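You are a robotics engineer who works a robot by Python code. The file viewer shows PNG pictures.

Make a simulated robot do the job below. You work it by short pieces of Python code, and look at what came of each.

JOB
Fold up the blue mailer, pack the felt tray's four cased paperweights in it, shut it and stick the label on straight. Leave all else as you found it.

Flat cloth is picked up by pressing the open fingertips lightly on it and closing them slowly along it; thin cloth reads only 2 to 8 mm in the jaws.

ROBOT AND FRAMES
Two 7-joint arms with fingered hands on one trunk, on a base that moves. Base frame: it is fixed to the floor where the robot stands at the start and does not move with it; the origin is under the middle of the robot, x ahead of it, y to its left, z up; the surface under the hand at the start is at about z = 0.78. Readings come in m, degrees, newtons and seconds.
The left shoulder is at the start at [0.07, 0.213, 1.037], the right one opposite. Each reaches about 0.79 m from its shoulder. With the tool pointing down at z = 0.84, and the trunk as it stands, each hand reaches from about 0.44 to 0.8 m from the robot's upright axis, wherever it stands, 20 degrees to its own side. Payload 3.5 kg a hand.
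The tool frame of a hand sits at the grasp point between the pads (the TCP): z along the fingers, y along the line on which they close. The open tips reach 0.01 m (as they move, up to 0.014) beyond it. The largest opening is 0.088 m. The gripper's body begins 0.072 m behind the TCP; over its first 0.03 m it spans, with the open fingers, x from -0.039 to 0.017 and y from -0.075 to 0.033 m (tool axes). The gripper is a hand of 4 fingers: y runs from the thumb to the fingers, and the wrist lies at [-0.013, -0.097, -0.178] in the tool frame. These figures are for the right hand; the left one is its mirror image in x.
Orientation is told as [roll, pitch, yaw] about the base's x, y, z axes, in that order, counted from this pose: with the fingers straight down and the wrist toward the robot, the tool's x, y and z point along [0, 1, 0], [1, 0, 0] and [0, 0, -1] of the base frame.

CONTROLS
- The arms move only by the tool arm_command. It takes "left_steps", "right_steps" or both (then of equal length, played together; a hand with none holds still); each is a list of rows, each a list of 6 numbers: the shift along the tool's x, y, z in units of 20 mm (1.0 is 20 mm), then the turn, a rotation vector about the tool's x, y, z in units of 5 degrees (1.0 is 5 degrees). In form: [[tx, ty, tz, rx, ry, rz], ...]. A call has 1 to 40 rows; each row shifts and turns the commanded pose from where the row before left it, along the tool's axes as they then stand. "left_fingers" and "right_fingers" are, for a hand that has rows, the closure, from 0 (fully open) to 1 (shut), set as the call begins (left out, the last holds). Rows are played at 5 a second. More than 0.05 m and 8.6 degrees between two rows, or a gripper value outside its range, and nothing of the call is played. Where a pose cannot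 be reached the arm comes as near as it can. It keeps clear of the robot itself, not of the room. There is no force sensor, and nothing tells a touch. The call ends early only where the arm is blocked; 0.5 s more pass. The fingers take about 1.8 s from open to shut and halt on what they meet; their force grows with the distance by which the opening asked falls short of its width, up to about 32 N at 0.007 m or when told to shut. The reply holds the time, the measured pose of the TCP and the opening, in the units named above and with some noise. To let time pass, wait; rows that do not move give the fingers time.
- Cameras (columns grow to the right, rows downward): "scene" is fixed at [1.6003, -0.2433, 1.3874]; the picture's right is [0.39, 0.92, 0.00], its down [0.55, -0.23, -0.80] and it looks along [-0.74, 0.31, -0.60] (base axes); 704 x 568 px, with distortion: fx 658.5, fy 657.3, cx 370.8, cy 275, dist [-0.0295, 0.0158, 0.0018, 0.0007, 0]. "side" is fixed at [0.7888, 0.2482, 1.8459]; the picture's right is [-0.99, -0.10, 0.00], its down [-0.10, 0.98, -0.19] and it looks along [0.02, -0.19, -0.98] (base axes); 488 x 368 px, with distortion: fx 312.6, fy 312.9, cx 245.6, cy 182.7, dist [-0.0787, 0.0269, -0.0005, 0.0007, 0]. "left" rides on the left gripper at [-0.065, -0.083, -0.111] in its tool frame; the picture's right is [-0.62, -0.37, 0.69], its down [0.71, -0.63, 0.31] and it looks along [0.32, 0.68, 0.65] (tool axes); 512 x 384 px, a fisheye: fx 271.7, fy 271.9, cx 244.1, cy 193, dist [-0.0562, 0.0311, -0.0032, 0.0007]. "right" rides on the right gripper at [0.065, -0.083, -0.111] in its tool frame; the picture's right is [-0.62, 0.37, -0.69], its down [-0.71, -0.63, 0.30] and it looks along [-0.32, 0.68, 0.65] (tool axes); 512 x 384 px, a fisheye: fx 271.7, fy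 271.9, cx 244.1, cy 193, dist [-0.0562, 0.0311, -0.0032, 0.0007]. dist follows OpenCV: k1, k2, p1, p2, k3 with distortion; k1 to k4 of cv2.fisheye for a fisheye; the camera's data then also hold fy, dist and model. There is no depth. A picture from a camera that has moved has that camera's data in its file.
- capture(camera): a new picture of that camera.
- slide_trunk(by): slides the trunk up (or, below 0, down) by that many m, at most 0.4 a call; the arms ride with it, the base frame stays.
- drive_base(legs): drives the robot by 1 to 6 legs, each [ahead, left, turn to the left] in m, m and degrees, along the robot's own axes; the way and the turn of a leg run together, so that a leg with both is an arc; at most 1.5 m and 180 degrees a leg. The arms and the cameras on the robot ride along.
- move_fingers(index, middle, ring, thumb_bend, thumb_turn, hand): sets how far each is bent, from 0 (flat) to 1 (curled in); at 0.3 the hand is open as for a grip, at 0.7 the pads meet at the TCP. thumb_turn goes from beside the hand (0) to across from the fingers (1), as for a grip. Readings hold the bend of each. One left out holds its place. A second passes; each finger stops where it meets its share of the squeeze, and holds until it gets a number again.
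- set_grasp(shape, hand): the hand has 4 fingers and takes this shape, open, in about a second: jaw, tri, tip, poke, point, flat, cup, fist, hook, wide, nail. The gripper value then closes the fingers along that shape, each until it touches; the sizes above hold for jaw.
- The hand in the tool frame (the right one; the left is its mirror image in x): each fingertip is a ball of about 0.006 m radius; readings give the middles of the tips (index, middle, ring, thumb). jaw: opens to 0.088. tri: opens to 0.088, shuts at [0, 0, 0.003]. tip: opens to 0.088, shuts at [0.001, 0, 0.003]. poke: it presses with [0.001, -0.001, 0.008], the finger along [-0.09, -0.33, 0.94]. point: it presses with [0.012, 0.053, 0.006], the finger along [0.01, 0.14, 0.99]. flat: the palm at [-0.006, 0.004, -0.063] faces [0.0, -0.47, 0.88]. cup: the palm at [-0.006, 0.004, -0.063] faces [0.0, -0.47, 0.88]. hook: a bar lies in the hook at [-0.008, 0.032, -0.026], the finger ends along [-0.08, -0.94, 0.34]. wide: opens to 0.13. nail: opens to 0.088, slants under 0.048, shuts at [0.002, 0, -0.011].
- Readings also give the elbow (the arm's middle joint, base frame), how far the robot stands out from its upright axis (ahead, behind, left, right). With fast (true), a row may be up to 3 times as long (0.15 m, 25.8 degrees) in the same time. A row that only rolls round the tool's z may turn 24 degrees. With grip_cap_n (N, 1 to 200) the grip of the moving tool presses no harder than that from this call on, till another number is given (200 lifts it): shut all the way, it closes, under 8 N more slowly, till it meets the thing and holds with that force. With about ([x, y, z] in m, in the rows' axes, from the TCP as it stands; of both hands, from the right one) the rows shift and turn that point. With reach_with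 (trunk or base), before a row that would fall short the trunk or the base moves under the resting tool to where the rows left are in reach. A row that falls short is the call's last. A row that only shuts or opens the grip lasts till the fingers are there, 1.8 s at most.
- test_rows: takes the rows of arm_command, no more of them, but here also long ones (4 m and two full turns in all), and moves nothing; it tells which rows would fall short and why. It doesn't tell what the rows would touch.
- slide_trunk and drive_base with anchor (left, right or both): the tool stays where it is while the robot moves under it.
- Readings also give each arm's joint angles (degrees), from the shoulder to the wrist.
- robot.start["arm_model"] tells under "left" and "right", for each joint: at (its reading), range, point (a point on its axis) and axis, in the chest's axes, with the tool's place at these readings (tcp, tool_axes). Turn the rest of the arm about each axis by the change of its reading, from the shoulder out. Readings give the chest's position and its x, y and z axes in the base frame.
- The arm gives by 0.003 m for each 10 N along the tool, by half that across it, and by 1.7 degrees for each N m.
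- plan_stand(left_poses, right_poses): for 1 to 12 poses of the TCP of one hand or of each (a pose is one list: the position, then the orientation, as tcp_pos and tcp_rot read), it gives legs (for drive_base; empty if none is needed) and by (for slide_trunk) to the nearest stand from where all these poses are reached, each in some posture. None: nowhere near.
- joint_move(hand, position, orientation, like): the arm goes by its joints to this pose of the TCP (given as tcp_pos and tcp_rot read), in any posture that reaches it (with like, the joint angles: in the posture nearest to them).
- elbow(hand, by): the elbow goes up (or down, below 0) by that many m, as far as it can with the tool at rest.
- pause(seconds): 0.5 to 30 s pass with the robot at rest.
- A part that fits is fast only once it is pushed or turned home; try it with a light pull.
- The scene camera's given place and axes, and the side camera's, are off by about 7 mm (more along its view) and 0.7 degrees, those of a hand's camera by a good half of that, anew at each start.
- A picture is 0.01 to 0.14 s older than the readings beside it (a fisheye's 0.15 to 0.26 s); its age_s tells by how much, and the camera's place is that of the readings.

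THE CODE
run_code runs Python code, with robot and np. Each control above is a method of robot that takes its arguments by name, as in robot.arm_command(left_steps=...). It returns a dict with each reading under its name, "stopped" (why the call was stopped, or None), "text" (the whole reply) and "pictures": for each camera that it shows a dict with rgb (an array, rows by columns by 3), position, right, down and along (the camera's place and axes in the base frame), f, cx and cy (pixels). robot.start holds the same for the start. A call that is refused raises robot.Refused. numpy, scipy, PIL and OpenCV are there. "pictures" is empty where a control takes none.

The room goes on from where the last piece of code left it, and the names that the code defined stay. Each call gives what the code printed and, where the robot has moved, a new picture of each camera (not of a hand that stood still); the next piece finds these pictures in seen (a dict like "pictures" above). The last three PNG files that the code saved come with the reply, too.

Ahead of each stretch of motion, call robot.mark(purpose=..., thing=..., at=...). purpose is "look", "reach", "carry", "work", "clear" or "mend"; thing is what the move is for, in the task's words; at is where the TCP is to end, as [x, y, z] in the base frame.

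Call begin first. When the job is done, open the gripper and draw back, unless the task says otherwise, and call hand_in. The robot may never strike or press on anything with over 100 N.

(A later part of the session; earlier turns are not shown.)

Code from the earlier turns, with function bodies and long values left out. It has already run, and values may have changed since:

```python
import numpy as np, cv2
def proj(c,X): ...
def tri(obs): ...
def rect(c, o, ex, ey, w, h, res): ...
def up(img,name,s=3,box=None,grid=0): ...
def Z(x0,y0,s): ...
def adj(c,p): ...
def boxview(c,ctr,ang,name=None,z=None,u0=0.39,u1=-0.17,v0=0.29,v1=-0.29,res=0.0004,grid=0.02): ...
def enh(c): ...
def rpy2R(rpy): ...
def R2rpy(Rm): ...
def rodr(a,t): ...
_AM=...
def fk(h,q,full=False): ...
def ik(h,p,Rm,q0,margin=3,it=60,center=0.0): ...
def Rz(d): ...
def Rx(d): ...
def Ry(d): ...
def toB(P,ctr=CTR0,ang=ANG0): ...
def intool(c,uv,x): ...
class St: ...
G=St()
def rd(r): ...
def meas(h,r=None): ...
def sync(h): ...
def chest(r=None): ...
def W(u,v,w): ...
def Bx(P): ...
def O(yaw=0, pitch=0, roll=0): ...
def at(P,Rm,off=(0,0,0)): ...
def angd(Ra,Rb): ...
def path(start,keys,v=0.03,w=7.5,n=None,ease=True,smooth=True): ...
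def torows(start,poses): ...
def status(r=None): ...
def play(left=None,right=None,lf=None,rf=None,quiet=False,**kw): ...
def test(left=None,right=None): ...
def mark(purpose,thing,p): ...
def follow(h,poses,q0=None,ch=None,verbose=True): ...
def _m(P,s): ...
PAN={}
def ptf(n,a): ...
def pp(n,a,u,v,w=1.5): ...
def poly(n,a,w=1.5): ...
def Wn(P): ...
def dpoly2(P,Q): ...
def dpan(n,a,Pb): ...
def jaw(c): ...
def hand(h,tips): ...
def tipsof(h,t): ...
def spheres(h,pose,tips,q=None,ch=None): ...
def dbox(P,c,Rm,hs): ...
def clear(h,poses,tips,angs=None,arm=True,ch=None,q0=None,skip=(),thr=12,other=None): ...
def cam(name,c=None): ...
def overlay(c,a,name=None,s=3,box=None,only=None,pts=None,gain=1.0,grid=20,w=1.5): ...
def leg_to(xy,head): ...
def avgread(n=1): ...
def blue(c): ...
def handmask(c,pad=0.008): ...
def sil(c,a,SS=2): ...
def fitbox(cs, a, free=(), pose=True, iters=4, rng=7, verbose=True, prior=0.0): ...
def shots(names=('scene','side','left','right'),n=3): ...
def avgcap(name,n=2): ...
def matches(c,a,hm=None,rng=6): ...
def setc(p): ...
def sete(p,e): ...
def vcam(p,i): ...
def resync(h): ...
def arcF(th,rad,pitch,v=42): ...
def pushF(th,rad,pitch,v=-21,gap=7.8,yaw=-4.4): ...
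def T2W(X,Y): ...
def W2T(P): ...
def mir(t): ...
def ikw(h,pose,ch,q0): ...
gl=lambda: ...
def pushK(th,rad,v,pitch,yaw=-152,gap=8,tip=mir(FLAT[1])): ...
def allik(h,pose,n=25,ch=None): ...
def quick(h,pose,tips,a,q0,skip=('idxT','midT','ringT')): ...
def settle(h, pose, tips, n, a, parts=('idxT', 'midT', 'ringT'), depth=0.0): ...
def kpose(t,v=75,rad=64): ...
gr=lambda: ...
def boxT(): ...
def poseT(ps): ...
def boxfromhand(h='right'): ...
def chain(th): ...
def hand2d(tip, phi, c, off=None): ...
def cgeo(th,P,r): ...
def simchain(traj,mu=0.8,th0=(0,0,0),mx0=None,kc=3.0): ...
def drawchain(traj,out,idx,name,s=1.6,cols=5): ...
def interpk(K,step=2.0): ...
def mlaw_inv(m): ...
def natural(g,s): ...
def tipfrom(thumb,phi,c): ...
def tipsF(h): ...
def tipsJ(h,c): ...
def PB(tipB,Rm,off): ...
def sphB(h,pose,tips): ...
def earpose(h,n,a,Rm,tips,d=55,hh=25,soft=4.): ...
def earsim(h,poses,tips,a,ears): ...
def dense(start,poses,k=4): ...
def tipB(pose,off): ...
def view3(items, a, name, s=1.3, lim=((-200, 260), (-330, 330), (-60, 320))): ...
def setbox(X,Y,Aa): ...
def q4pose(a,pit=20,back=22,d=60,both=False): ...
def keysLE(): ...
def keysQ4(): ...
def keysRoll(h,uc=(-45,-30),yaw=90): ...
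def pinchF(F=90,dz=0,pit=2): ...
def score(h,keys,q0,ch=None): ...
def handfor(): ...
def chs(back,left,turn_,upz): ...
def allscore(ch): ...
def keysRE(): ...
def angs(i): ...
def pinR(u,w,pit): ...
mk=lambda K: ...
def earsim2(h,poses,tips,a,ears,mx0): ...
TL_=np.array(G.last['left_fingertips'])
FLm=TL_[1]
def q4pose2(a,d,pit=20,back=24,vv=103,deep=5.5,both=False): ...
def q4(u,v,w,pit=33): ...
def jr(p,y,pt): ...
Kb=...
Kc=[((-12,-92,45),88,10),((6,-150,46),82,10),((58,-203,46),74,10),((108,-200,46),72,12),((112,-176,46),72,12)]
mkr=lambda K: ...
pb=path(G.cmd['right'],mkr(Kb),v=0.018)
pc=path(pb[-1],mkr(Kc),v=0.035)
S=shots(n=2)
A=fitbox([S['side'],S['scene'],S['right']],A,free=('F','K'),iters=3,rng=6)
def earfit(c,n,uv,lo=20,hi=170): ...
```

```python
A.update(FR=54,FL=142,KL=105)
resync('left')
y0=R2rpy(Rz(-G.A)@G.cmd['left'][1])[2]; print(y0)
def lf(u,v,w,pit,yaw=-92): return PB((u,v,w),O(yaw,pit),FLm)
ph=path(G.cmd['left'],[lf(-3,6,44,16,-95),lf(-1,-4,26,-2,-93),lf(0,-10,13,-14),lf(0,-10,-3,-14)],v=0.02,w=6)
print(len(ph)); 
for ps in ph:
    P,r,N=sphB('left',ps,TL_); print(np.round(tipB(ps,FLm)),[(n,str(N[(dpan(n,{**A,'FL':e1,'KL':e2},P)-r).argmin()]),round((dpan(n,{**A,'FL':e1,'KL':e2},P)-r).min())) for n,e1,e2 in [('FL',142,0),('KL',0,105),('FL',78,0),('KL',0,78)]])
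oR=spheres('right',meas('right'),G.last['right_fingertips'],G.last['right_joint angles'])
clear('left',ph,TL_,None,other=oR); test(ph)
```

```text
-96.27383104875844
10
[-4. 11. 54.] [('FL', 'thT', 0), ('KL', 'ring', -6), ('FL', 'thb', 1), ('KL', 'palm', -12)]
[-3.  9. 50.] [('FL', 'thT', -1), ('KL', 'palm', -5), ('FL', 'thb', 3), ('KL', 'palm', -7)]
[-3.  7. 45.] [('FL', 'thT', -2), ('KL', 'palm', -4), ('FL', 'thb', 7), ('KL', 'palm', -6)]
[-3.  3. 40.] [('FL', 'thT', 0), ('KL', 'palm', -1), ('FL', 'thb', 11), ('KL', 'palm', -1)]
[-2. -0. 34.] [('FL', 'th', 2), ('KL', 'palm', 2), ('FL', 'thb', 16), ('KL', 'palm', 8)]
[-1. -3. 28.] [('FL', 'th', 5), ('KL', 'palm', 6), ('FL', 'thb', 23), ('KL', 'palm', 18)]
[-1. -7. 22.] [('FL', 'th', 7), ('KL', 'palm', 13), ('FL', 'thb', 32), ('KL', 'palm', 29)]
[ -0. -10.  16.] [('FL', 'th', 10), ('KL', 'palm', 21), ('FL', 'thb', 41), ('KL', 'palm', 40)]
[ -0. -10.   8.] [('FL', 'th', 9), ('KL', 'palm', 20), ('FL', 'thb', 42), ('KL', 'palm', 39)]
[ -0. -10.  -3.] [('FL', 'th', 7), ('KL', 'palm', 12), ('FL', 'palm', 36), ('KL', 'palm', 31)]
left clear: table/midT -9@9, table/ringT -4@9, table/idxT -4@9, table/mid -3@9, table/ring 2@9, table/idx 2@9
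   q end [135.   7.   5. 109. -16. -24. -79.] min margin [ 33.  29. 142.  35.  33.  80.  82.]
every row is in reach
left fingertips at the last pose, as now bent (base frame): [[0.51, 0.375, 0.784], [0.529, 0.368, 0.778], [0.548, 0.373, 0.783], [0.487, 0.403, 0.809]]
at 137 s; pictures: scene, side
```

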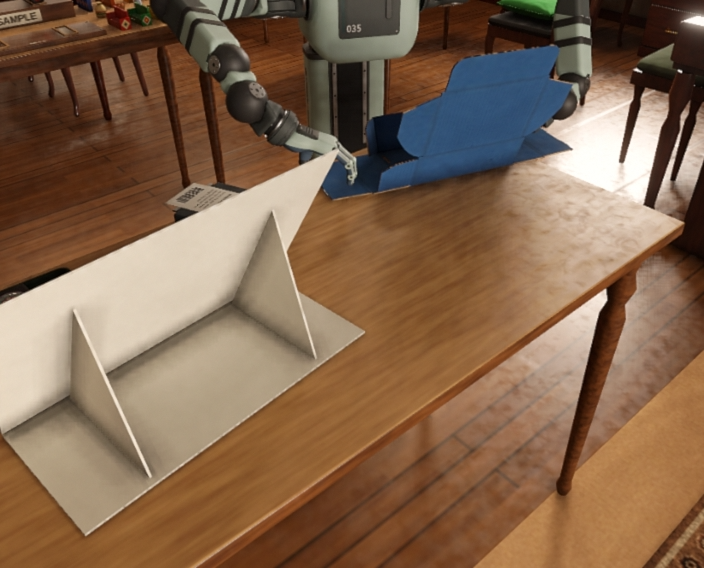

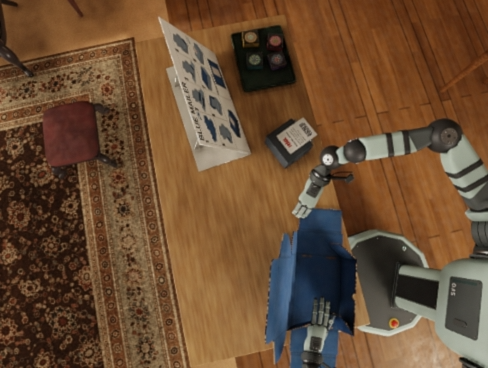

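```python
ph=path(G.cmd['left'],[lf(-2,6,44,15,-95),lf(1,-4,26,-5,-93),lf(3,-10,13,-18),lf(3,-10,-3,-18)],v=0.02,w=6.5)
mark('mend','blue mailer (hold the base)',ph[-1])
play(ph)
S=shots(n=1)
A=fitbox([S['side'],S['scene'],S['right']],A,free=('F','K'),iters=7,rng=15)
print(W2T(G.C),G.A); status()
overlay(S['right'],{**A,'FL':78,'KL':78},'a.png',s=2,grid=0,gain=1.3); overlay(S['left'],{**A,'FL':78,'KL':78},'b.png',s=2,grid=0,gain=1.3)
```

```text
left B [-1.1 78.6 11.9] err mm [ 1.7 -1.8  3.2] deg 1.6 flat gap 0.0806 bend [0.0, 0.0, 0.0, 0.32, 0.0] q [136.7, -1.6, -0.8, 107.9, -24.1, -24.0, -73.1]
    tips B [[-13.6, -3.7, 9.1], [4.8, -17.3, 5.8], [23.2, -7.3, 8.3], [-38.0, 22.3, 35.3]]
right B [  60.2 -272.9   39.9] err mm [ 1.3  1.2 -1.4] deg 0.4 jaw gap 0.0625 bend [0.42, 0.42, 0.42, 0.41, 0.99] q [107.6, 48.8, 55.6, 81.0, 23.1, -41.3, -108.3]
    tips B [[70.2, -238.8, 45.5], [84.0, -243.1, 45.6], [96.6, -249.6, 48.2], [45.5, -306.5, 28.4]]
t 139.1 stopped None chest [0.0628, 0.3675, 1.0349]
fit: shift from start [-110.7  209.8] ang 2.94 {'F': 69.7, 'K': 66.3} n 572 med 0.60 {'F': 56, 'K': 35}
[0.139 0.149] 2.9431651059060666
left B [ 4.8 88.5 11.9] err mm [ 1.6 -1.8  3.2] deg 1.6 flat gap 0.0806 bend [0.0, 0.0, 0.0, 0.32, 0.0] q [136.7, -1.6, -0.8, 107.9, -24.1, -24.0, -73.1]
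    tips B [[-10.4, 6.7, 9.1], [7.5, -7.5, 5.8], [26.3, 1.8, 8.3], [-34.0, 33.4, 35.3]]
right B [  54.6 -264.9   39.9] err mm [ 1.4  1.2 -1.4] deg 0.4 jaw gap 0.0625 bend [0.42, 0.42, 0.42, 0.41, 0.99] q [107.6, 48.8, 55.6, 81.0, 23.1, -41.3, -108.3]
    tips B [[65.7, -231.1, 45.5], [79.4, -235.9, 45.6], [91.7, -242.7, 48.2], [38.8, -297.9, 28.4]]
t 139.1 stopped None chest [0.0628, 0.3675, 1.0349]
at 139 s; pictures: scene, left, side, a.png, b.png
```

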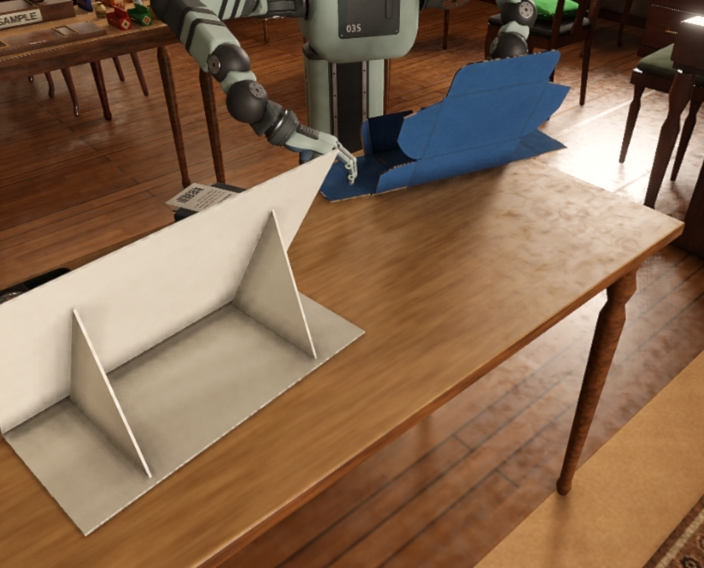

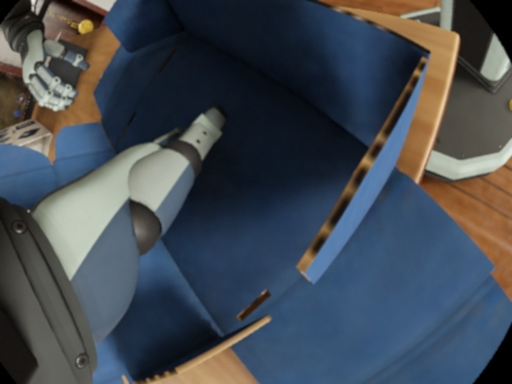

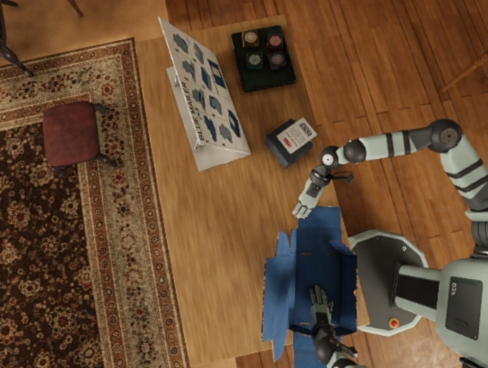

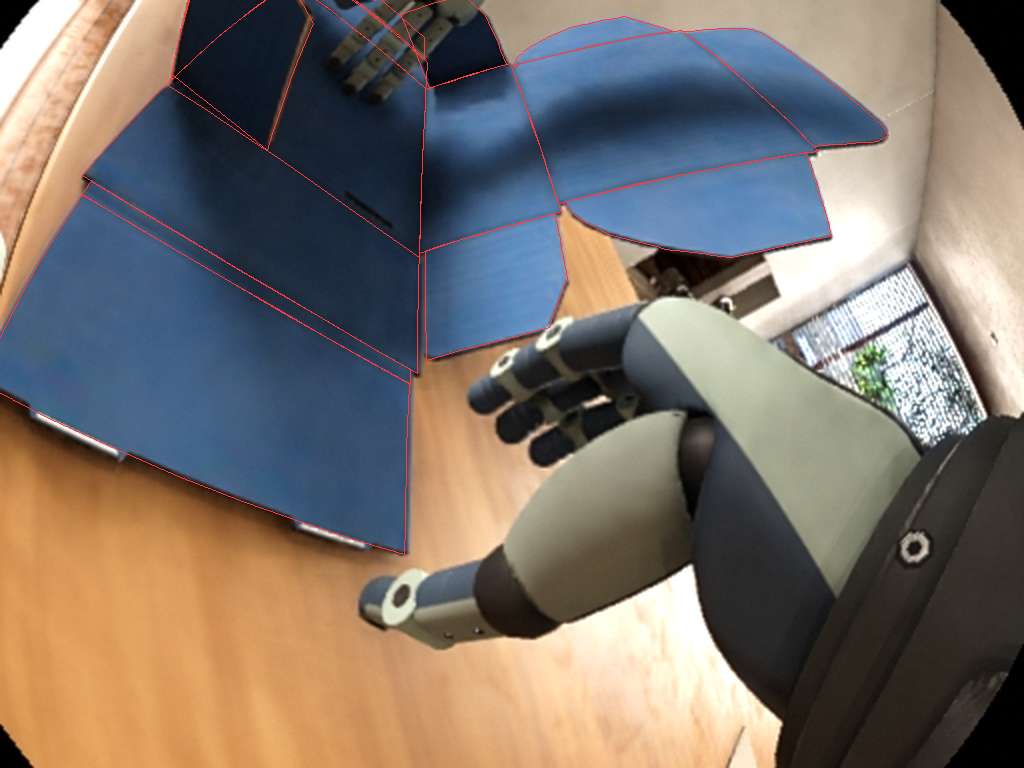

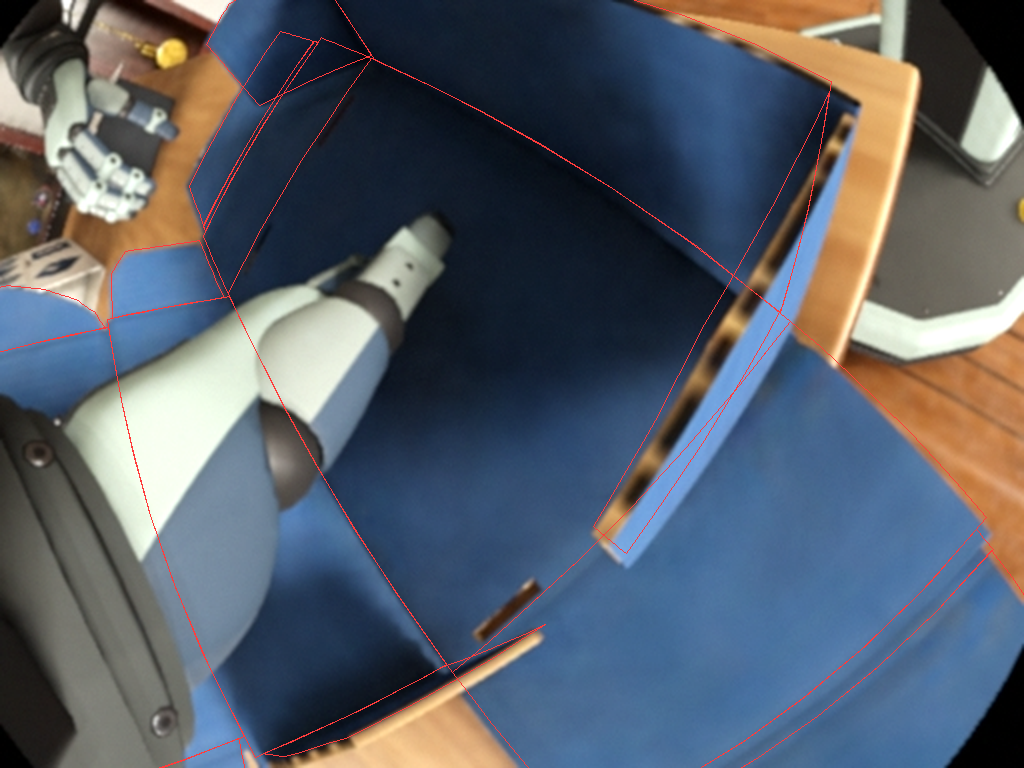

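```python
A.update(FL=78,KL=75,FR=54); resync('right')
TR3=np.array(G.last['right_fingertips']); JM=TR3[1]
oL=spheres('left',meas('left'),G.last['left_fingertips'],G.last['left_joint angles'])
for K_,e in [(66,0),(68,20),(72,45),(76,70),(76,90),(76,110),(76,130),(76,150),(76,162)]:
    b={**A,'K':K_,'KR':e}; ps,c=earpose('right','KR',b,O(70 if e<100 else 76,12),TR3,54,30); P,r,N=sphB('right',ps,TR3)
    oth=min(((dpan(n,b,P)-r).min(),n) for n in PAN if n!='KR'); print('KR',e,np.round(tipB(ps,JM)),c,'other %.0f %s'%oth)
for e in [54,70,90,110,130,150,162]:
    b={**A,'K':74,'KR':80,'F':70,'FR':e}; ps,c=earpose('right','FR',b,O(90,12),TR3,54,28); P,r,N=sphB('right',ps,TR3)
    oth=min(((dpan(n,b,P)-r).min(),n) for n in PAN if n!='FR'); print('FR',e,np.round(tipB(ps,JM)),c,'other %.0f %s'%oth)
```

```text
KR 0 [ 134. -172.   15.] ('idx', 62, 66) other 21 IR
KR 20 [ 107. -177.   27.] ('idx', 63, 62) other 2 IR
KR 45 [  75. -168.   38.] ('idx', 68, 63) other 12 IR
KR 70 [  51. -146.   42.] ('idx', 66, 57) other 16 IR
KR 90 [  40. -125.   44.] ('idxT', 59, 28) other 18 SR
KR 110 [  29. -102.   42.] ('ringT', 43, 34) other 16 SR
KR 130 [ 29. -84.  40.] ('ringT', 50, 31) other 14 SR
KR 150 [ 39. -68.  37.] ('ringT', 52, 30) other 11 SR
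KR 162 [ 48. -62.  34.] ('ringT', 53, 30) other 8 SR
FR 54 [ -64. -156.   38.] ('ring', 67, 55) other 12 IR
FR 70 [ -51. -141.   42.] ('ring', 71, 54) other 16 IR
FR 90 [ -37. -122.   45.] ('midT', 52, 27) other 19 PR
FR 110 [ -28. -103.   46.] ('idxT', 48, 29) other 20 SR
FR 130 [-30. -85.  44.] ('idxT', 52, 28) other 18 SR
FR 150 [-41. -70.  40.] ('idxT', 53, 28) other 14 SR
FR 162 [-50. -64.  36.] ('idxT', 53, 28) other 10 SR
at 139 s; pictures: none, as the robot has not moved
```

```python
Ka=[((118,-207,38),66,6),((140,-172,32),66,2)]
Kb=[((108,-167,32),66,2),((79,-158,38),68,2),((54,-140,42),70,4),((40,-122,44),72,6),((30,-102,42),75,8),((29,-84,40),78,10),((39,-68,37),80,10),((47,-62,35),80,10)]
Kc=[((28,-85,36),82,8),((27,-122,36),84,5),((14,-165,38),88,4),((-30,-178,40),94,6),((-62,-165,40),96,8)]
Kd=[((-52,-140,42),94,8),((-37,-121,45),92,10),((-28,-103,46),90,10),((-30,-85,44),90,10),((-41,-70,40),90,10),((-49,-64,37),90,10)]
cur=G.cmd['right']
pa=path(cur,mkr(Ka),v=0.03); pb=path(pa[-1],mkr(Kb),v=0.018); pc=path(pb[-1],mkr(Kc),v=0.03); pd=path(pc[-1],mkr(Kd),v=0.018)
pr=pa+pb+pc+pd; print(len(pa),len(pb),len(pc),len(pd))
D=dense(cur,pr,3); es=earsim('right',D,TR3,{**A,'K':72},['FR','KR'])
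for i in range(2,len(D),3):
    print(i//3,np.round(tipB(D[i],JM)),es[i][0]['FR'],es[i][0]['KR'],es[i][1])
clear('right',D,TR3,lambda i:es[i][0],other=oL)
test(right=pr)
```

```text
4 12 8 8
0 [  99. -224.   42.] 54 0 {}
1 [ 117. -208.   38.] 54 0 {}
2 [ 132. -187.   34.] 54 0 {}
3 [ 140. -172.   32.] 54 0 {}
4 [ 125. -170.   32.] 54 0 {}
5 [ 110. -167.   32.] 54 18.5 {'KR': ('idx', 45, 70)}
6 [  95. -164.   34.] 54 38.0 {'KR': ('idx', 45, 67)}
7 [  79. -158.   38.] 54 55.0 {'KR': ('idx', 51, 66)}
8 [  65. -149.   40.] 54 70.0 {'KR': ('idx', 58, 64)}
9 [  51. -137.   42.] 54 82.5 {'KR': ('idx', 67, 61)}
10 [  40. -122.   44.] 54 94.0 {'KR': ('idx', 73, 52)}
11 [  30. -105.   42.] 54 107.5 {'KR': ('midT', 57, 24)}
12 [ 29. -88.  40.] 54 126.0 {'KR': ('ringT', 50, 29)}
13 [ 33. -74.  38.] 54 140.5 {'KR': ('ringT', 54, 28)}
14 [ 41. -66.  36.] 54 152.5 {'KR': ('ringT', 55, 29)}
15 [ 47. -62.  35.] 54 159.5 {'KR': ('ringT', 55, 29)}
16 [ 30. -80.  36.] 54 134.5 {'KR': ('ringT', 53, 24)}
17 [  28. -102.   36.] 54 112.0 {'KR': ('ringT', 45, 24)}
18 [  26. -127.   36.] 54 87.5 {'KR': ('mid', 72, 54)}
19 [  19. -156.   38.] 54 82.5 {}
20 [   3. -172.   39.] 54 82.5 {}
21 [ -29. -178.   40.] 54 82.5 {}
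22 [ -50. -172.   40.] 54 82.5 {}
23 [ -62. -165.   40.] 54 82.5 {}
24 [ -57. -151.   41.] 64.0 82.5 {'FR': ('ring', 69, 56)}
25 [ -50. -137.   42.] 76.0 82.5 {'FR': ('ring', 69, 54)}
26 [ -40. -125.   44.] 87.5 82.5 {'FR': ('ringT', 64, 25)}
27 [ -31. -110.   46.] 102.5 82.5 {'FR': ('idxT', 44, 30)}
28 [-28. -94.  45.] 121.0 82.5 {'FR': ('idxT', 50, 29)}
29 [-33. -78.  43.] 138.0 82.5 {'FR': ('idxT', 53, 28)}
30 [-43. -68.  39.] 152.5 82.5 {'FR': ('idxT', 54, 28)}
31 [-49. -64.  37.] 161.0 82.5 {'FR': ('idxT', 54, 28)}
right clear: KR/ringT 0@48, FR/midT 0@81, FR/idxT 0@94, KR/idx 0@27, FR/ring 0@78, FR/ringT 0@79, KR/mid 0@56, KR/midT 0@34, FR/mid 0@81, KR/idxT 1@33, KR/ring 1@54, FR/idx 1@84, SR/thT 12@47
   q end [124.  29.  30. 108.  -6. -32. -97.] min margin [40. 48. 92. 36. 61. 64. 61.]
every row is in reach
right fingertips at the last pose, as now bent (base frame): [[0.465, 0.298, 0.816], [0.479, 0.3, 0.817], [0.493, 0.3, 0.82], [0.473, 0.226, 0.804]]
at 139 s; pictures: scene, side
```

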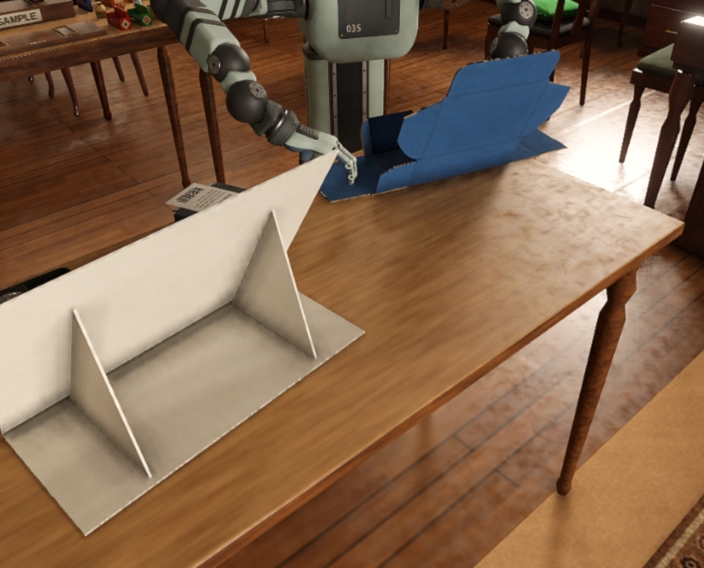

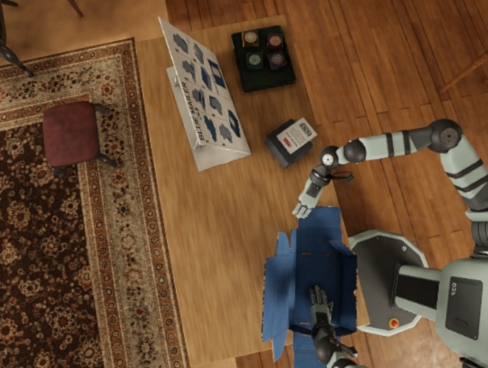

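```python
Kb=[((108,-167,32),66,3),((81,-157,39),68,8),((59,-139,43),72,14),((47,-121,44),76,16),((39,-102,43),80,16),((35,-85,41),82,14),((41,-69,37),82,12),((48,-63,35),82,10)]
Kc=[((34,-85,38),82,12),((40,-120,39),84,12),((20,-163,40),88,8),((-30,-178,41),94,8),((-63,-163,41),96,10)]
Kd=[((-57,-139,43),94,14),((-46,-121,45),92,16),((-37,-103,46),90,16),((-34,-86,44),90,14),((-42,-70,40),90,12),((-50,-64,37),90,10)]
pa=path(cur,mkr(Ka),v=0.03); pb=path(pa[-1],mkr(Kb),v=0.018); pc=path(pb[-1],mkr(Kc),v=0.03); pd=path(pc[-1],mkr(Kd),v=0.018)
D=dense(cur,pa+pb+pc+pd,3); es=earsim('right',D,TR3,{**A,'K':72},['FR','KR'])
print([(es[i][0]['FR'],es[i][0]['KR'],list(es[i][1].values())) for i in range(2,len(D),3) if es[i][1]])
clear('right',D,TR3,lambda i:es[i][0],other=oL)
mark('work','blue mailer (right back ear)',pb[-1])
play(right=pa+pb)
S=shots(n=1)
A=fitbox([S['side'],S['scene'],S['right'],S['left']],{**A,'K':72,'KR':158},free=('F','K'),iters=6,rng=11)
print(W2T(G.C),G.A)
overlay(S['right'],A,'a.png',s=2,grid=0,gain=1.3); overlay(S['left'],A,'b.png',s=2,grid=0,gain=1.5)
```

```text
[(54, 18.5, [('idx', 45, 70)]), (54, 38.0, [('idx', 47, 68)]), (54, 55.0, [('idx', 53, 66)]), (54, 69.5, [('idx', 61, 64)]), (54, 85.0, [('idxT', 51, 27)]), (54, 103.5, [('midT', 45, 29)]), (54, 125.0, [('ringT', 41, 32)]), (54, 140.5, [('ringT', 50, 30)]), (54, 152.5, [('ringT', 53, 29)]), (54, 160.5, [('ringT', 54, 29)]), (54, 134.5, [('ringT', 48, 28)]), (54, 110.0, [('ringT', 35, 30)]), (64.0, 83.0, [('ring', 67, 57)]), (78.5, 83.0, [('ringT', 53, 29)]), (95.5, 83.0, [('midT', 45, 29)]), (117.0, 83.0, [('idxT', 40, 32)]), (135.0, 83.0, [('idxT', 50, 29)]), (152.0, 83.0, [('idxT', 53, 28)]), (162.0, 83.0, [('idxT', 53, 28)])]
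right clear: KR/idx 0@20, KR/ringT 0@34, FR/idxT 0@80, KR/idxT 0@31, FR/midT 0@76, KR/midT 0@31, FR/ring 0@70, FR/ringT 0@76, KR/mid 1@52, FR/mid 1@76, FR/idx 2@78, KR/ring 2@50, SR/thT 11@41
   q end [126.  26.  25. 109. -13. -32. -95.] min margin [40. 48. 92. 35. 61. 62. 64.]
left B [ 4.3 84.9 16. ] err mm [ 1.1 -5.4  7.3] deg 2.3 flat gap 0.0806 bend [0.0, 0.0, 0.0, 0.32, 0.0] q [136.8, -0.6, 0.2, 108.0, -23.4, -23.8, -73.7]
    tips B [[-11.2, 3.1, 14.1], [7.1, -7.1, 8.0], [25.4, -1.9, 13.5], [-33.7, 30.2, 41.0]]
right B [  31.7 -101.    31.7] err mm [-1.6 -2.6  1. ] deg 0.2 jaw gap 0.0631 bend [0.42, 0.42, 0.42, 0.41, 0.99] q [104.4, 32.2, 61.3, 88.0, 23.2, -35.1, -106.4]
    tips B [[31.2, -63.6, 35.4], [45.5, -64.8, 34.6], [60.2, -68.2, 38.9], [26.9, -137.6, 21.5]]
t 142.5 stopped None chest [0.063, 0.3682, 1.0367]
fit: shift from start [-109.6  211.8] ang 2.88 {'F': 69.7, 'K': 66.0} n 531 med 0.51 {'F': 41, 'K': 43}
[0.14  0.147] 2.883148935256501
at 143 s; pictures: scene, right, left, side, a.png, b.png
```

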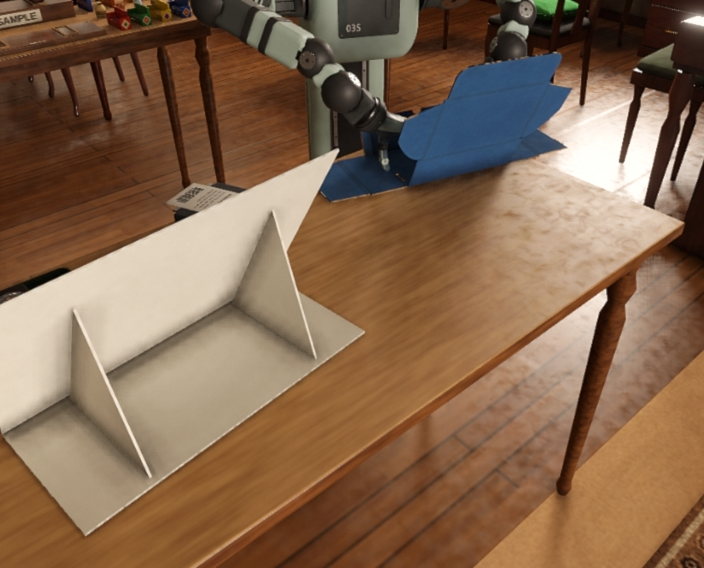

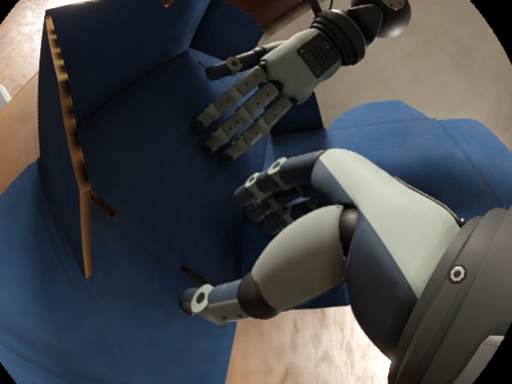

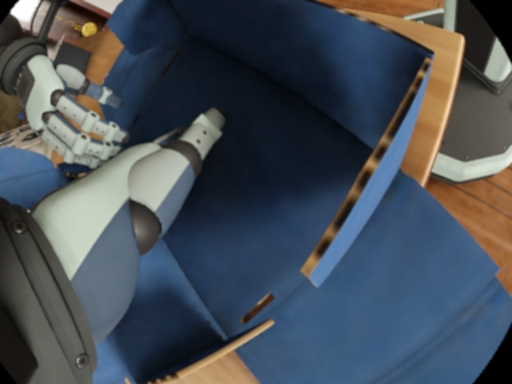

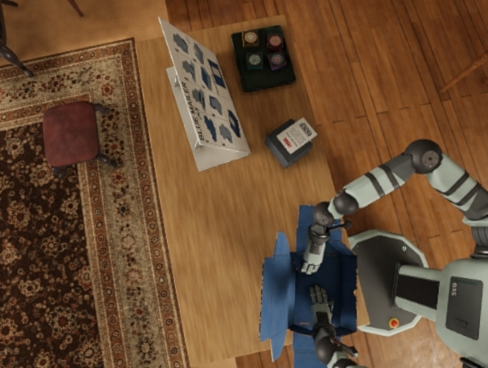

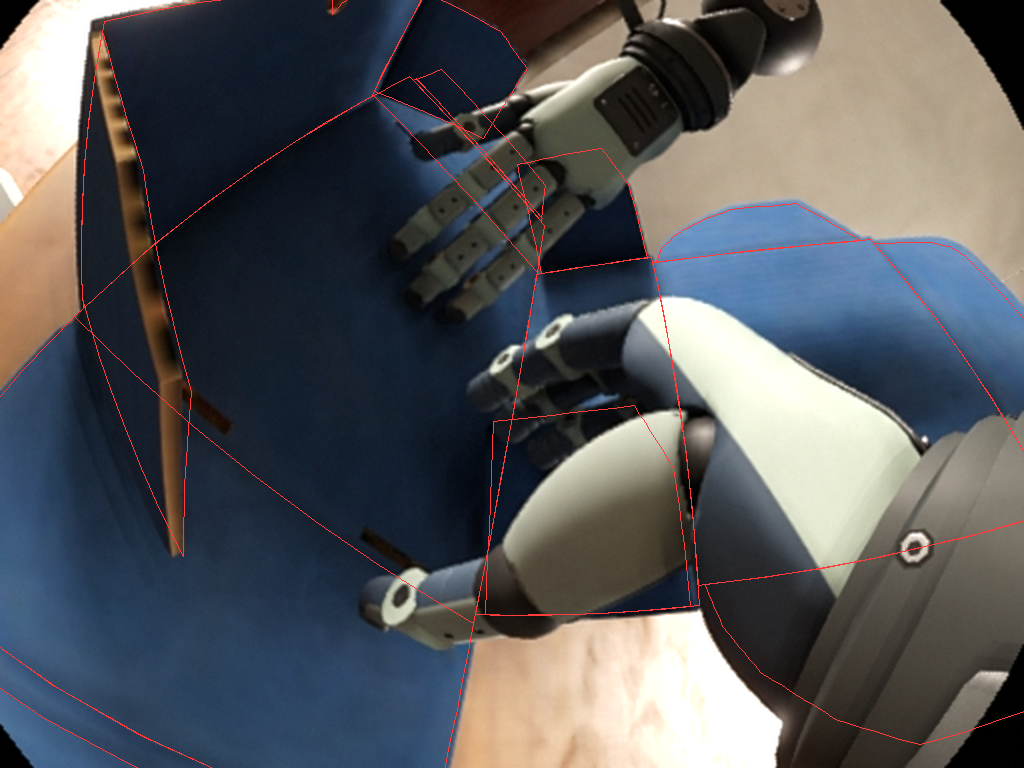

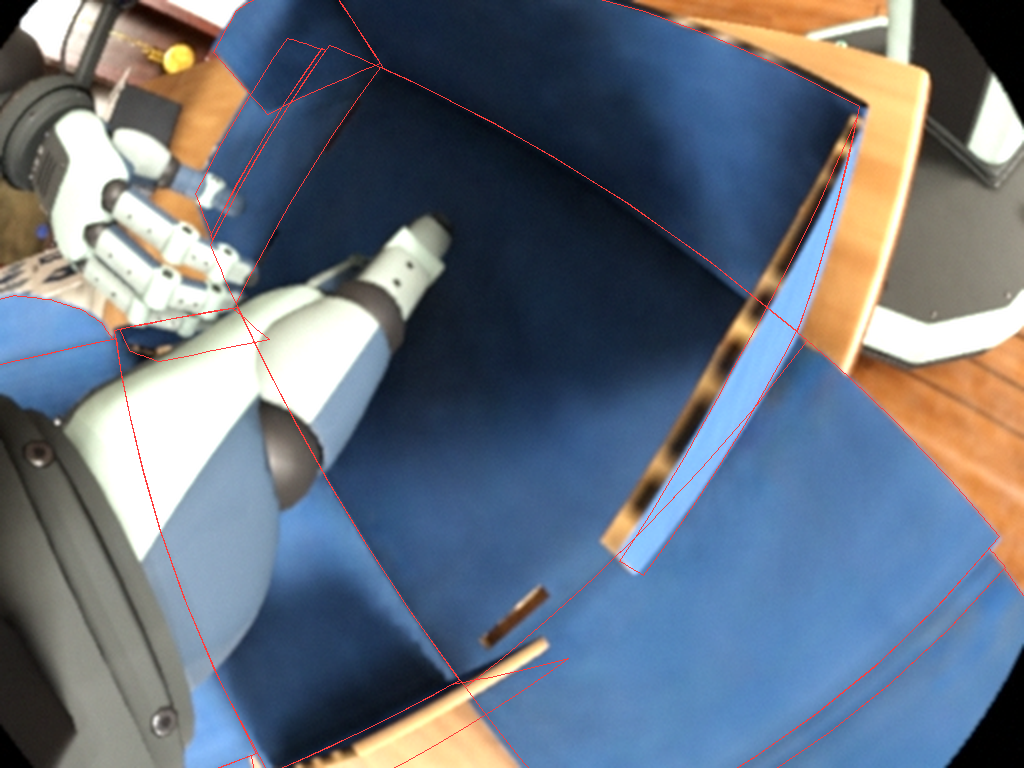

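```python
for r in G.log[-3:]:
    print(r['time_s'],'L',r['left_tcp_pos'],r['left_tcp_rot'],np.round(np.array(r['left_fingertips'])*1000,1).tolist(),r['left_joint angles'],r['chest position'])
print('cmd',G.cmd['left'][0],R2rpy(G.cmd['left'][1]))
for i in range(3):
    r=robot.capture(camera='right'); print({k:v for k,v in r.items() if k.startswith('left_t') or k=='left_fingertips' or k=='time_s'})
p,Rm=meas('left'); T=np.array(G.last['left_fingertips'])@Rm.T+p
overlay(S['right'],None,'a.png',s=6,box=(170,30,330,180),pts=T,gain=2.0,grid=0)
```

```text
136.5 L [0.5217, 0.4559, 0.7751] [0.1, -33.1, -95.2] [[-9.8, 80.0, -20.8], [8.9, 89.3, -16.7], [27.4, 81.2, -20.1], [-33.6, 48.1, -39.1]] [109.6, 35.4, 6.9, 92.9, -56.5, -36.8, -88.6] [0.065, 0.3687, 1.0357]
139.1 L [0.5261, 0.4564, 0.7919] [0.4, 16.5, -90.7] [[-9.8, 80.0, -20.8], [9.0, 93.4, -21.2], [27.1, 82.6, -20.5], [-34.9, 48.4, -39.0]] [136.7, -1.6, -0.8, 107.9, -24.1, -24.0, -73.1] [0.0628, 0.3675, 1.0349]
142.5 L [0.5258, 0.4528, 0.796] [0.6, 15.8, -90.9] [[-9.8, 80.0, -20.8], [9.2, 90.3, -17.1], [27.1, 82.6, -20.5], [-33.8, 48.1, -39.9]] [136.8, -0.6, 0.2, 108.0, -23.4, -23.8, -73.7] [0.063, 0.3682, 1.0367]
cmd [0.52440622 0.45814653 0.78871257] [  0.          18.         -90.92136394]
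{}
{}
{}
at 143 s; pictures: a.png
```

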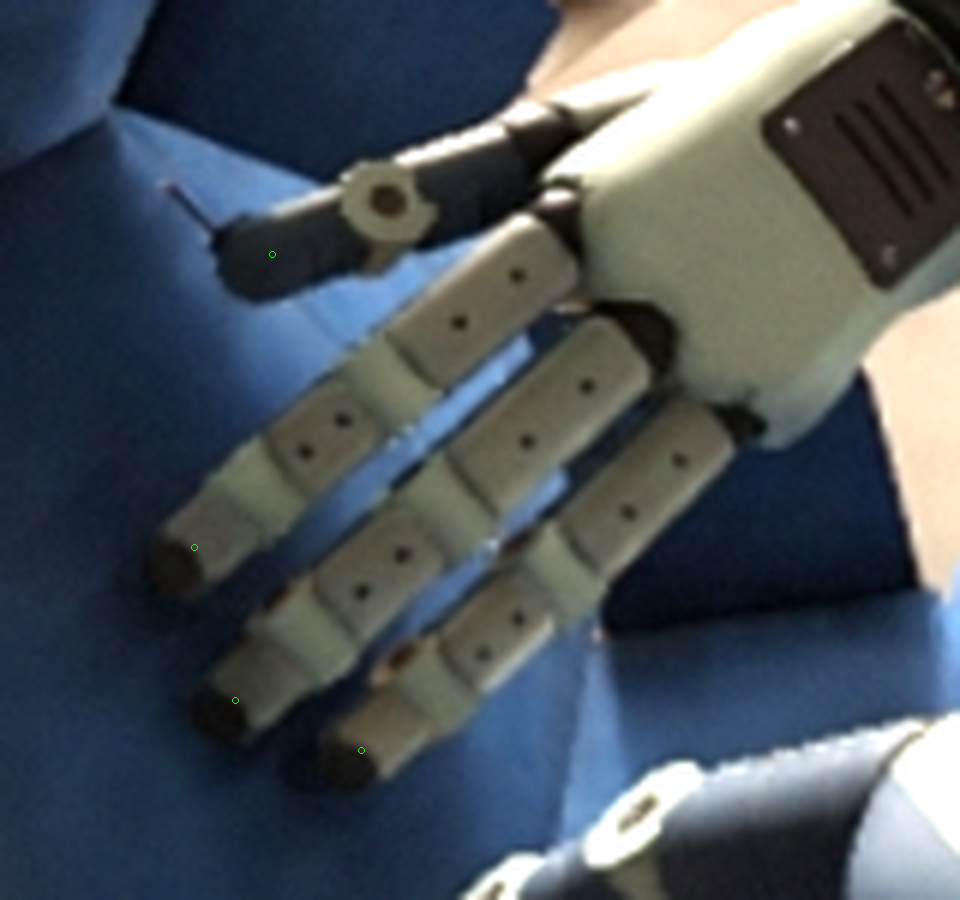

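```python
A.update(KL=80,FL=80,FR=52)
Kc=[((30,-76,33),82,10),((20,-97,33),82,10),((22,-126,34),84,9),((14,-165,39),88,8),((-30,-178,41),94,8),((-63,-163,41),96,10)]
cur=G.cmd['right']; pc=path(cur,mkr(Kc),v=0.026); pd=path(pc[-1],mkr(Kd),v=0.018)
mark('work','blue mailer (right front ear)',pd[-1])
play(right=pc+pd)
S=shots(n=1)
A=fitbox([S['side'],S['scene'],S['right'],S['left']],{**A,'K':72,'KR':80,'FR':158,'F':66},free=('F','K'),iters=6,rng=11)
print(W2T(G.C),G.A)
overlay(S['right'],A,'a.png',s=2,grid=0,gain=1.3); overlay(S['left'],A,'b.png',s=2,grid=0,gain=1.5)
```

```text
left B [ 3.8 82.4 14.9] err mm [ 0.9 -5.5  6.2] deg 2.3 flat gap 0.0806 bend [0.0, 0.0, 0.0, 0.32, 0.0] q [136.6, -0.6, 0.2, 108.0, -23.4, -23.7, -73.7]
    tips B [[-11.6, 0.6, 13.0], [6.2, -8.2, 6.2], [25.0, -4.3, 12.4], [-34.1, 27.7, 39.9]]
right B [ -61.6 -101.7   33.3] err mm [-2.  -0.6  0.6] deg 0.1 jaw gap 0.0631 bend [0.42, 0.42, 0.42, 0.41, 0.99] q [109.1, 42.0, 59.0, 109.0, 24.6, -30.1, -109.4]
    tips B [[-66.8, -64.9, 36.6], [-51.7, -65.6, 35.7], [-37.9, -65.3, 40.3], [-61.4, -138.7, 23.2]]
t 146.2 stopped None chest [0.0617, 0.368, 1.0369]
fit: shift from start [-110.3  212. ] ang 2.57 {'F': 69.0, 'K': 65.3} n 480 med 0.50 {'F': 41, 'K': 45}
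[0.139 0.147] 2.568054643690542
at 146 s; pictures: scene, right, side, a.png, b.png
```

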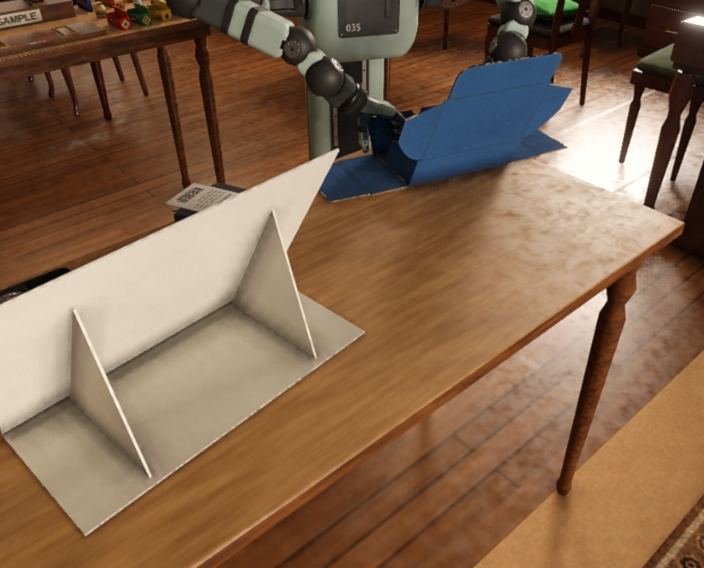

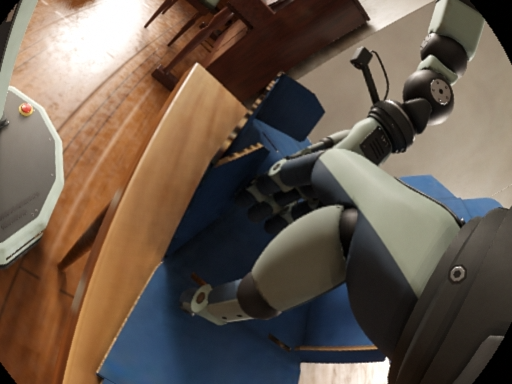

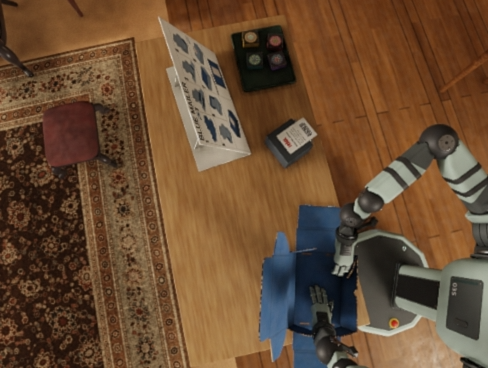

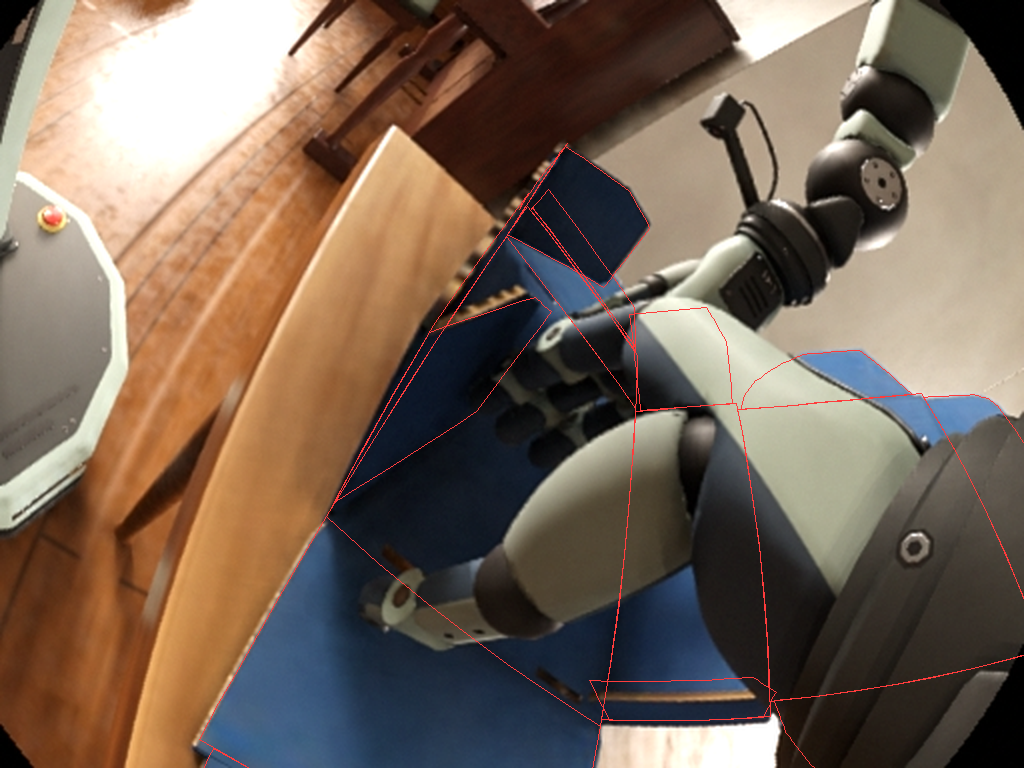

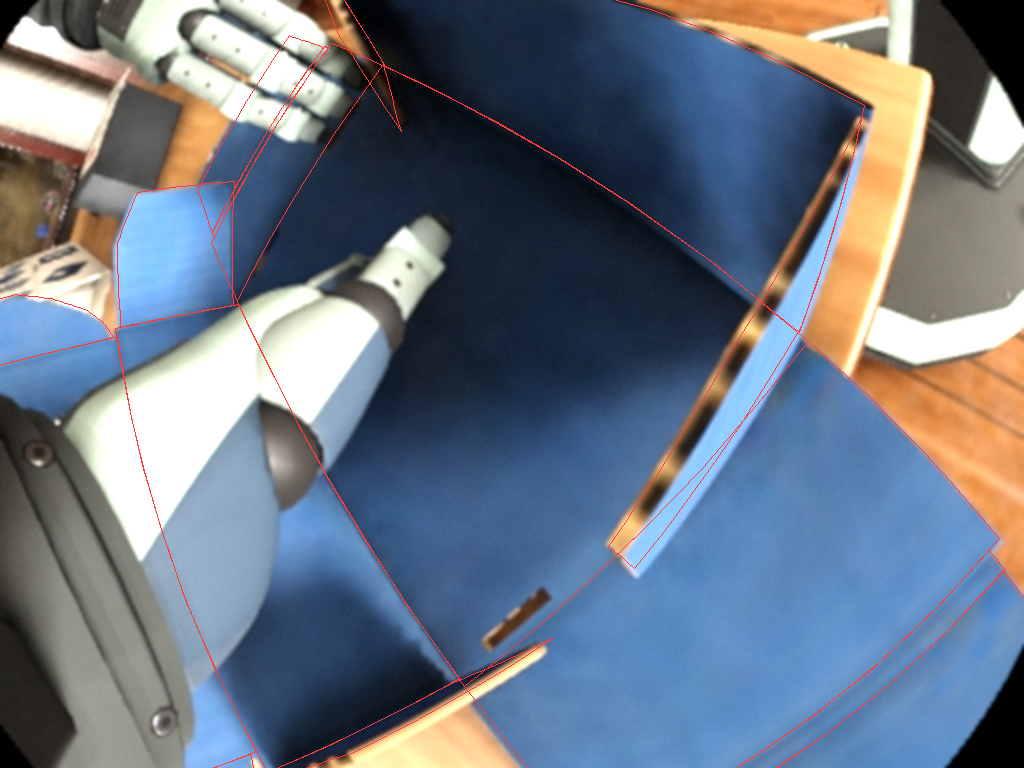

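```python
A.update(FR=160,KR=78)
cur=G.cmd['right']
K=[((-36,-92,42),90,10),((-44,-135,50),90,10),((-30,-135,100),82,8),((-5,-70,120),45,4)]
gp=lambda F,dz=0,v=-18,pit=12:(W(*(pp('F',{'F':F},-127,v)+[3.9,0,dz])),O(2,pit))
pa=path(cur,mkr(K)+[(gp(70,52)[0],O(6,10)),gp(70)],v=0.04,w=8); print(len(pa))
D=dense(cur,pa,2)
clear('right',D[6:],TR3,{**A,'FR':80},other=oL)
test(right=pa)
cL=0.33; TLj=tipsJ('left',cL); JL=TLj[1]
def jl(u,x,y,pit,yaw=-90,c=cL): return PB((u,118+x,y),O(yaw,pit),tipsJ('left',c)[1])
c0=cL
KR_=[(134,-22,56,c0),(132,14,56,c0),(124,45,56,c0),(105,80,56,c0),(76,108,56,c0),(45,122,56,c0),(17,124,55,c0)]
for th,ph,c in [((32,60),52,c0),((19,62),44,c0),((12,61),33,c0),((10,58),20,c0),((9.5,53),8,c0+0.02),((9,48),3,0.5),((8.5,44),0,0.7),((7.5,42),0,0.89)]:
    KR_.append((*tipfrom(th,ph,c),ph,c))
print(np.round(KR_,2))
for yaw in (-90,-78):
    ks=[PB((8,40,95),O(-90,-10),FLm),PB((0,190,125),O(-88,15),FLm),jl(0,185,50,45,yaw),jl(0,172,-22,56,yaw)]+[jl(5,x,y,p,yaw,c) for x,y,p,c in KR_]
    print(yaw,robot.test_rows(left_steps=torows(G.cmd['left'],ks))['text'][:300])
    Q=follow('left',path(G.cmd['left'],ks,v=0.04,w=8,ease=False)); print(np.round(np.minimum(Q-_AM['left']['rng'][:,0],_AM['left']['rng'][:,1]-Q).min(0)))
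```

```text
16
right clear: FR/idxT 7@0, FR/midT 7@0
   q end [134. -15.  62. 135.  69.  29.  49.] min margin [31.  8. 75.  7. 15. 78. 65.]
every row is in reach
right fingertips at the last pose, as now bent (base frame): [[0.471, 0.355, 0.832], [0.472, 0.34, 0.832], [0.473, 0.327, 0.836], [0.398, 0.344, 0.818]]
[[134.   -22.    56.     0.33]
 [132.    14.    56.     0.33]
 [124.    45.    56.     0.33]
 [105.    80.    56.     0.33]
 [ 76.   108.    56.     0.33]
 [ 45.   122.    56.     0.33]
 [ 17.   124.    55.     0.33]
 [-12.95 115.35  52.     0.33]
 [-33.21 110.56  44.     0.33]
 [-48.52  98.7   33.     0.33]
 [-57.45  81.12  20.     0.33]
 [-59.55  61.39   8.     0.35]
 [-47.47  49.96   3.     0.5 ]
 [-30.6   43.4    0.     0.7 ]
 [-15.07  41.78   0.     0.89]]
-90 every row is in reach
left fingertips at the last pose, as now bent (base frame): [[0.51, 0.402, 0.846], [0.529, 0.395, 0.841], [0.547, 0.403, 0.846], [0.484, 0.434, 0.865]]
[19. 27. 36. 32. 30. 19. 59.]
-78 every row is in reach
left fingertips at the last pose, as now bent (base frame): [[0.525, 0.4, 0.846], [0.545, 0.397, 0.841], [0.561, 0.408, 0.846], [0.493, 0.426, 0.865]]
[20. 27. 35. 23. 18. 33. 64.]
at 146 s; pictures: scene, side
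```

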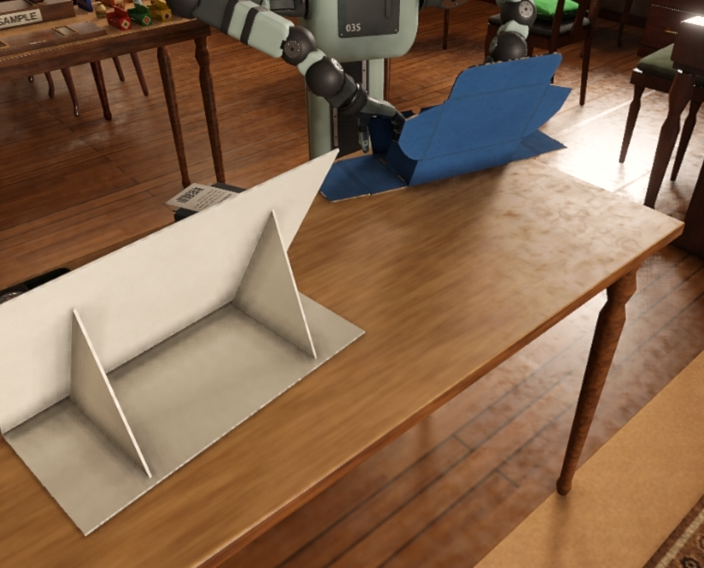

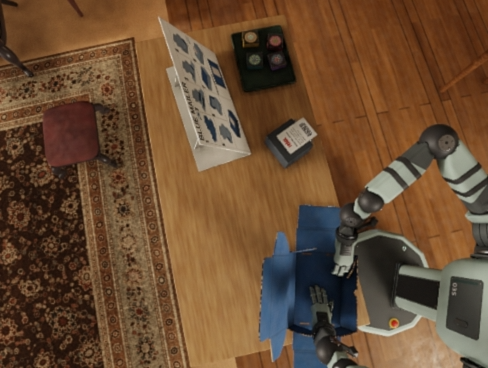

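```python
mark('reach','blue mailer (hold the front wall)',pa[-1])
play(right=pa,quiet=True)
g=gp(71,-1.5)
play(right=[pa[-1],pa[-1],g],rf=1.0,grip_cap_n=30)
S=shots(n=1)
A=fitbox([S['side'],S['scene'],S['right'],S['left']],{**A,'FR':80,'F':71},free=('F','K'),iters=5,rng=8)
print(W2T(G.C),G.A)
overlay(S['right'],A,'a.png',s=2,grid=0,gain=1.3)
```

```text
left B [ 3.6 81.5 13.6] err mm [ 0.5 -6.7  4.9] deg 2.4 flat gap 0.0806 bend [0.0, 0.0, 0.0, 0.32, 0.0] q [136.5, -0.5, 0.2, 107.9, -23.4, -23.7, -73.8]
    tips B [[-11.3, -0.4, 11.9], [7.0, -9.0, 5.9], [25.4, -5.1, 11.3], [-33.9, 26.6, 38.6]]
right B [-90.4 -18.8  49.1] err mm [-1.  -0.8  1.8] deg 0.6 jaw gap 0.0 bend [0.71, 0.71, 0.71, 0.68, 1.0] q [132.3, -14.4, 63.3, 136.4, 71.9, 29.7, 50.0]
    tips B [[-89.5, -14.3, 47.3], [-88.9, -29.0, 46.9], [-89.4, -43.0, 47.7], [-98.6, -19.2, 45.2]]
t 154.0 stopped None chest [0.0627, 0.3687, 1.0383]
fit: shift from start [-109.9  211.8] ang 2.82 {'F': 69.8, 'K': 65.4} n 609 med 0.50 {'F': 69, 'K': 43}
[0.139 0.147] 2.816460763973202
at 154 s; pictures: scene, right, side, a.png
```

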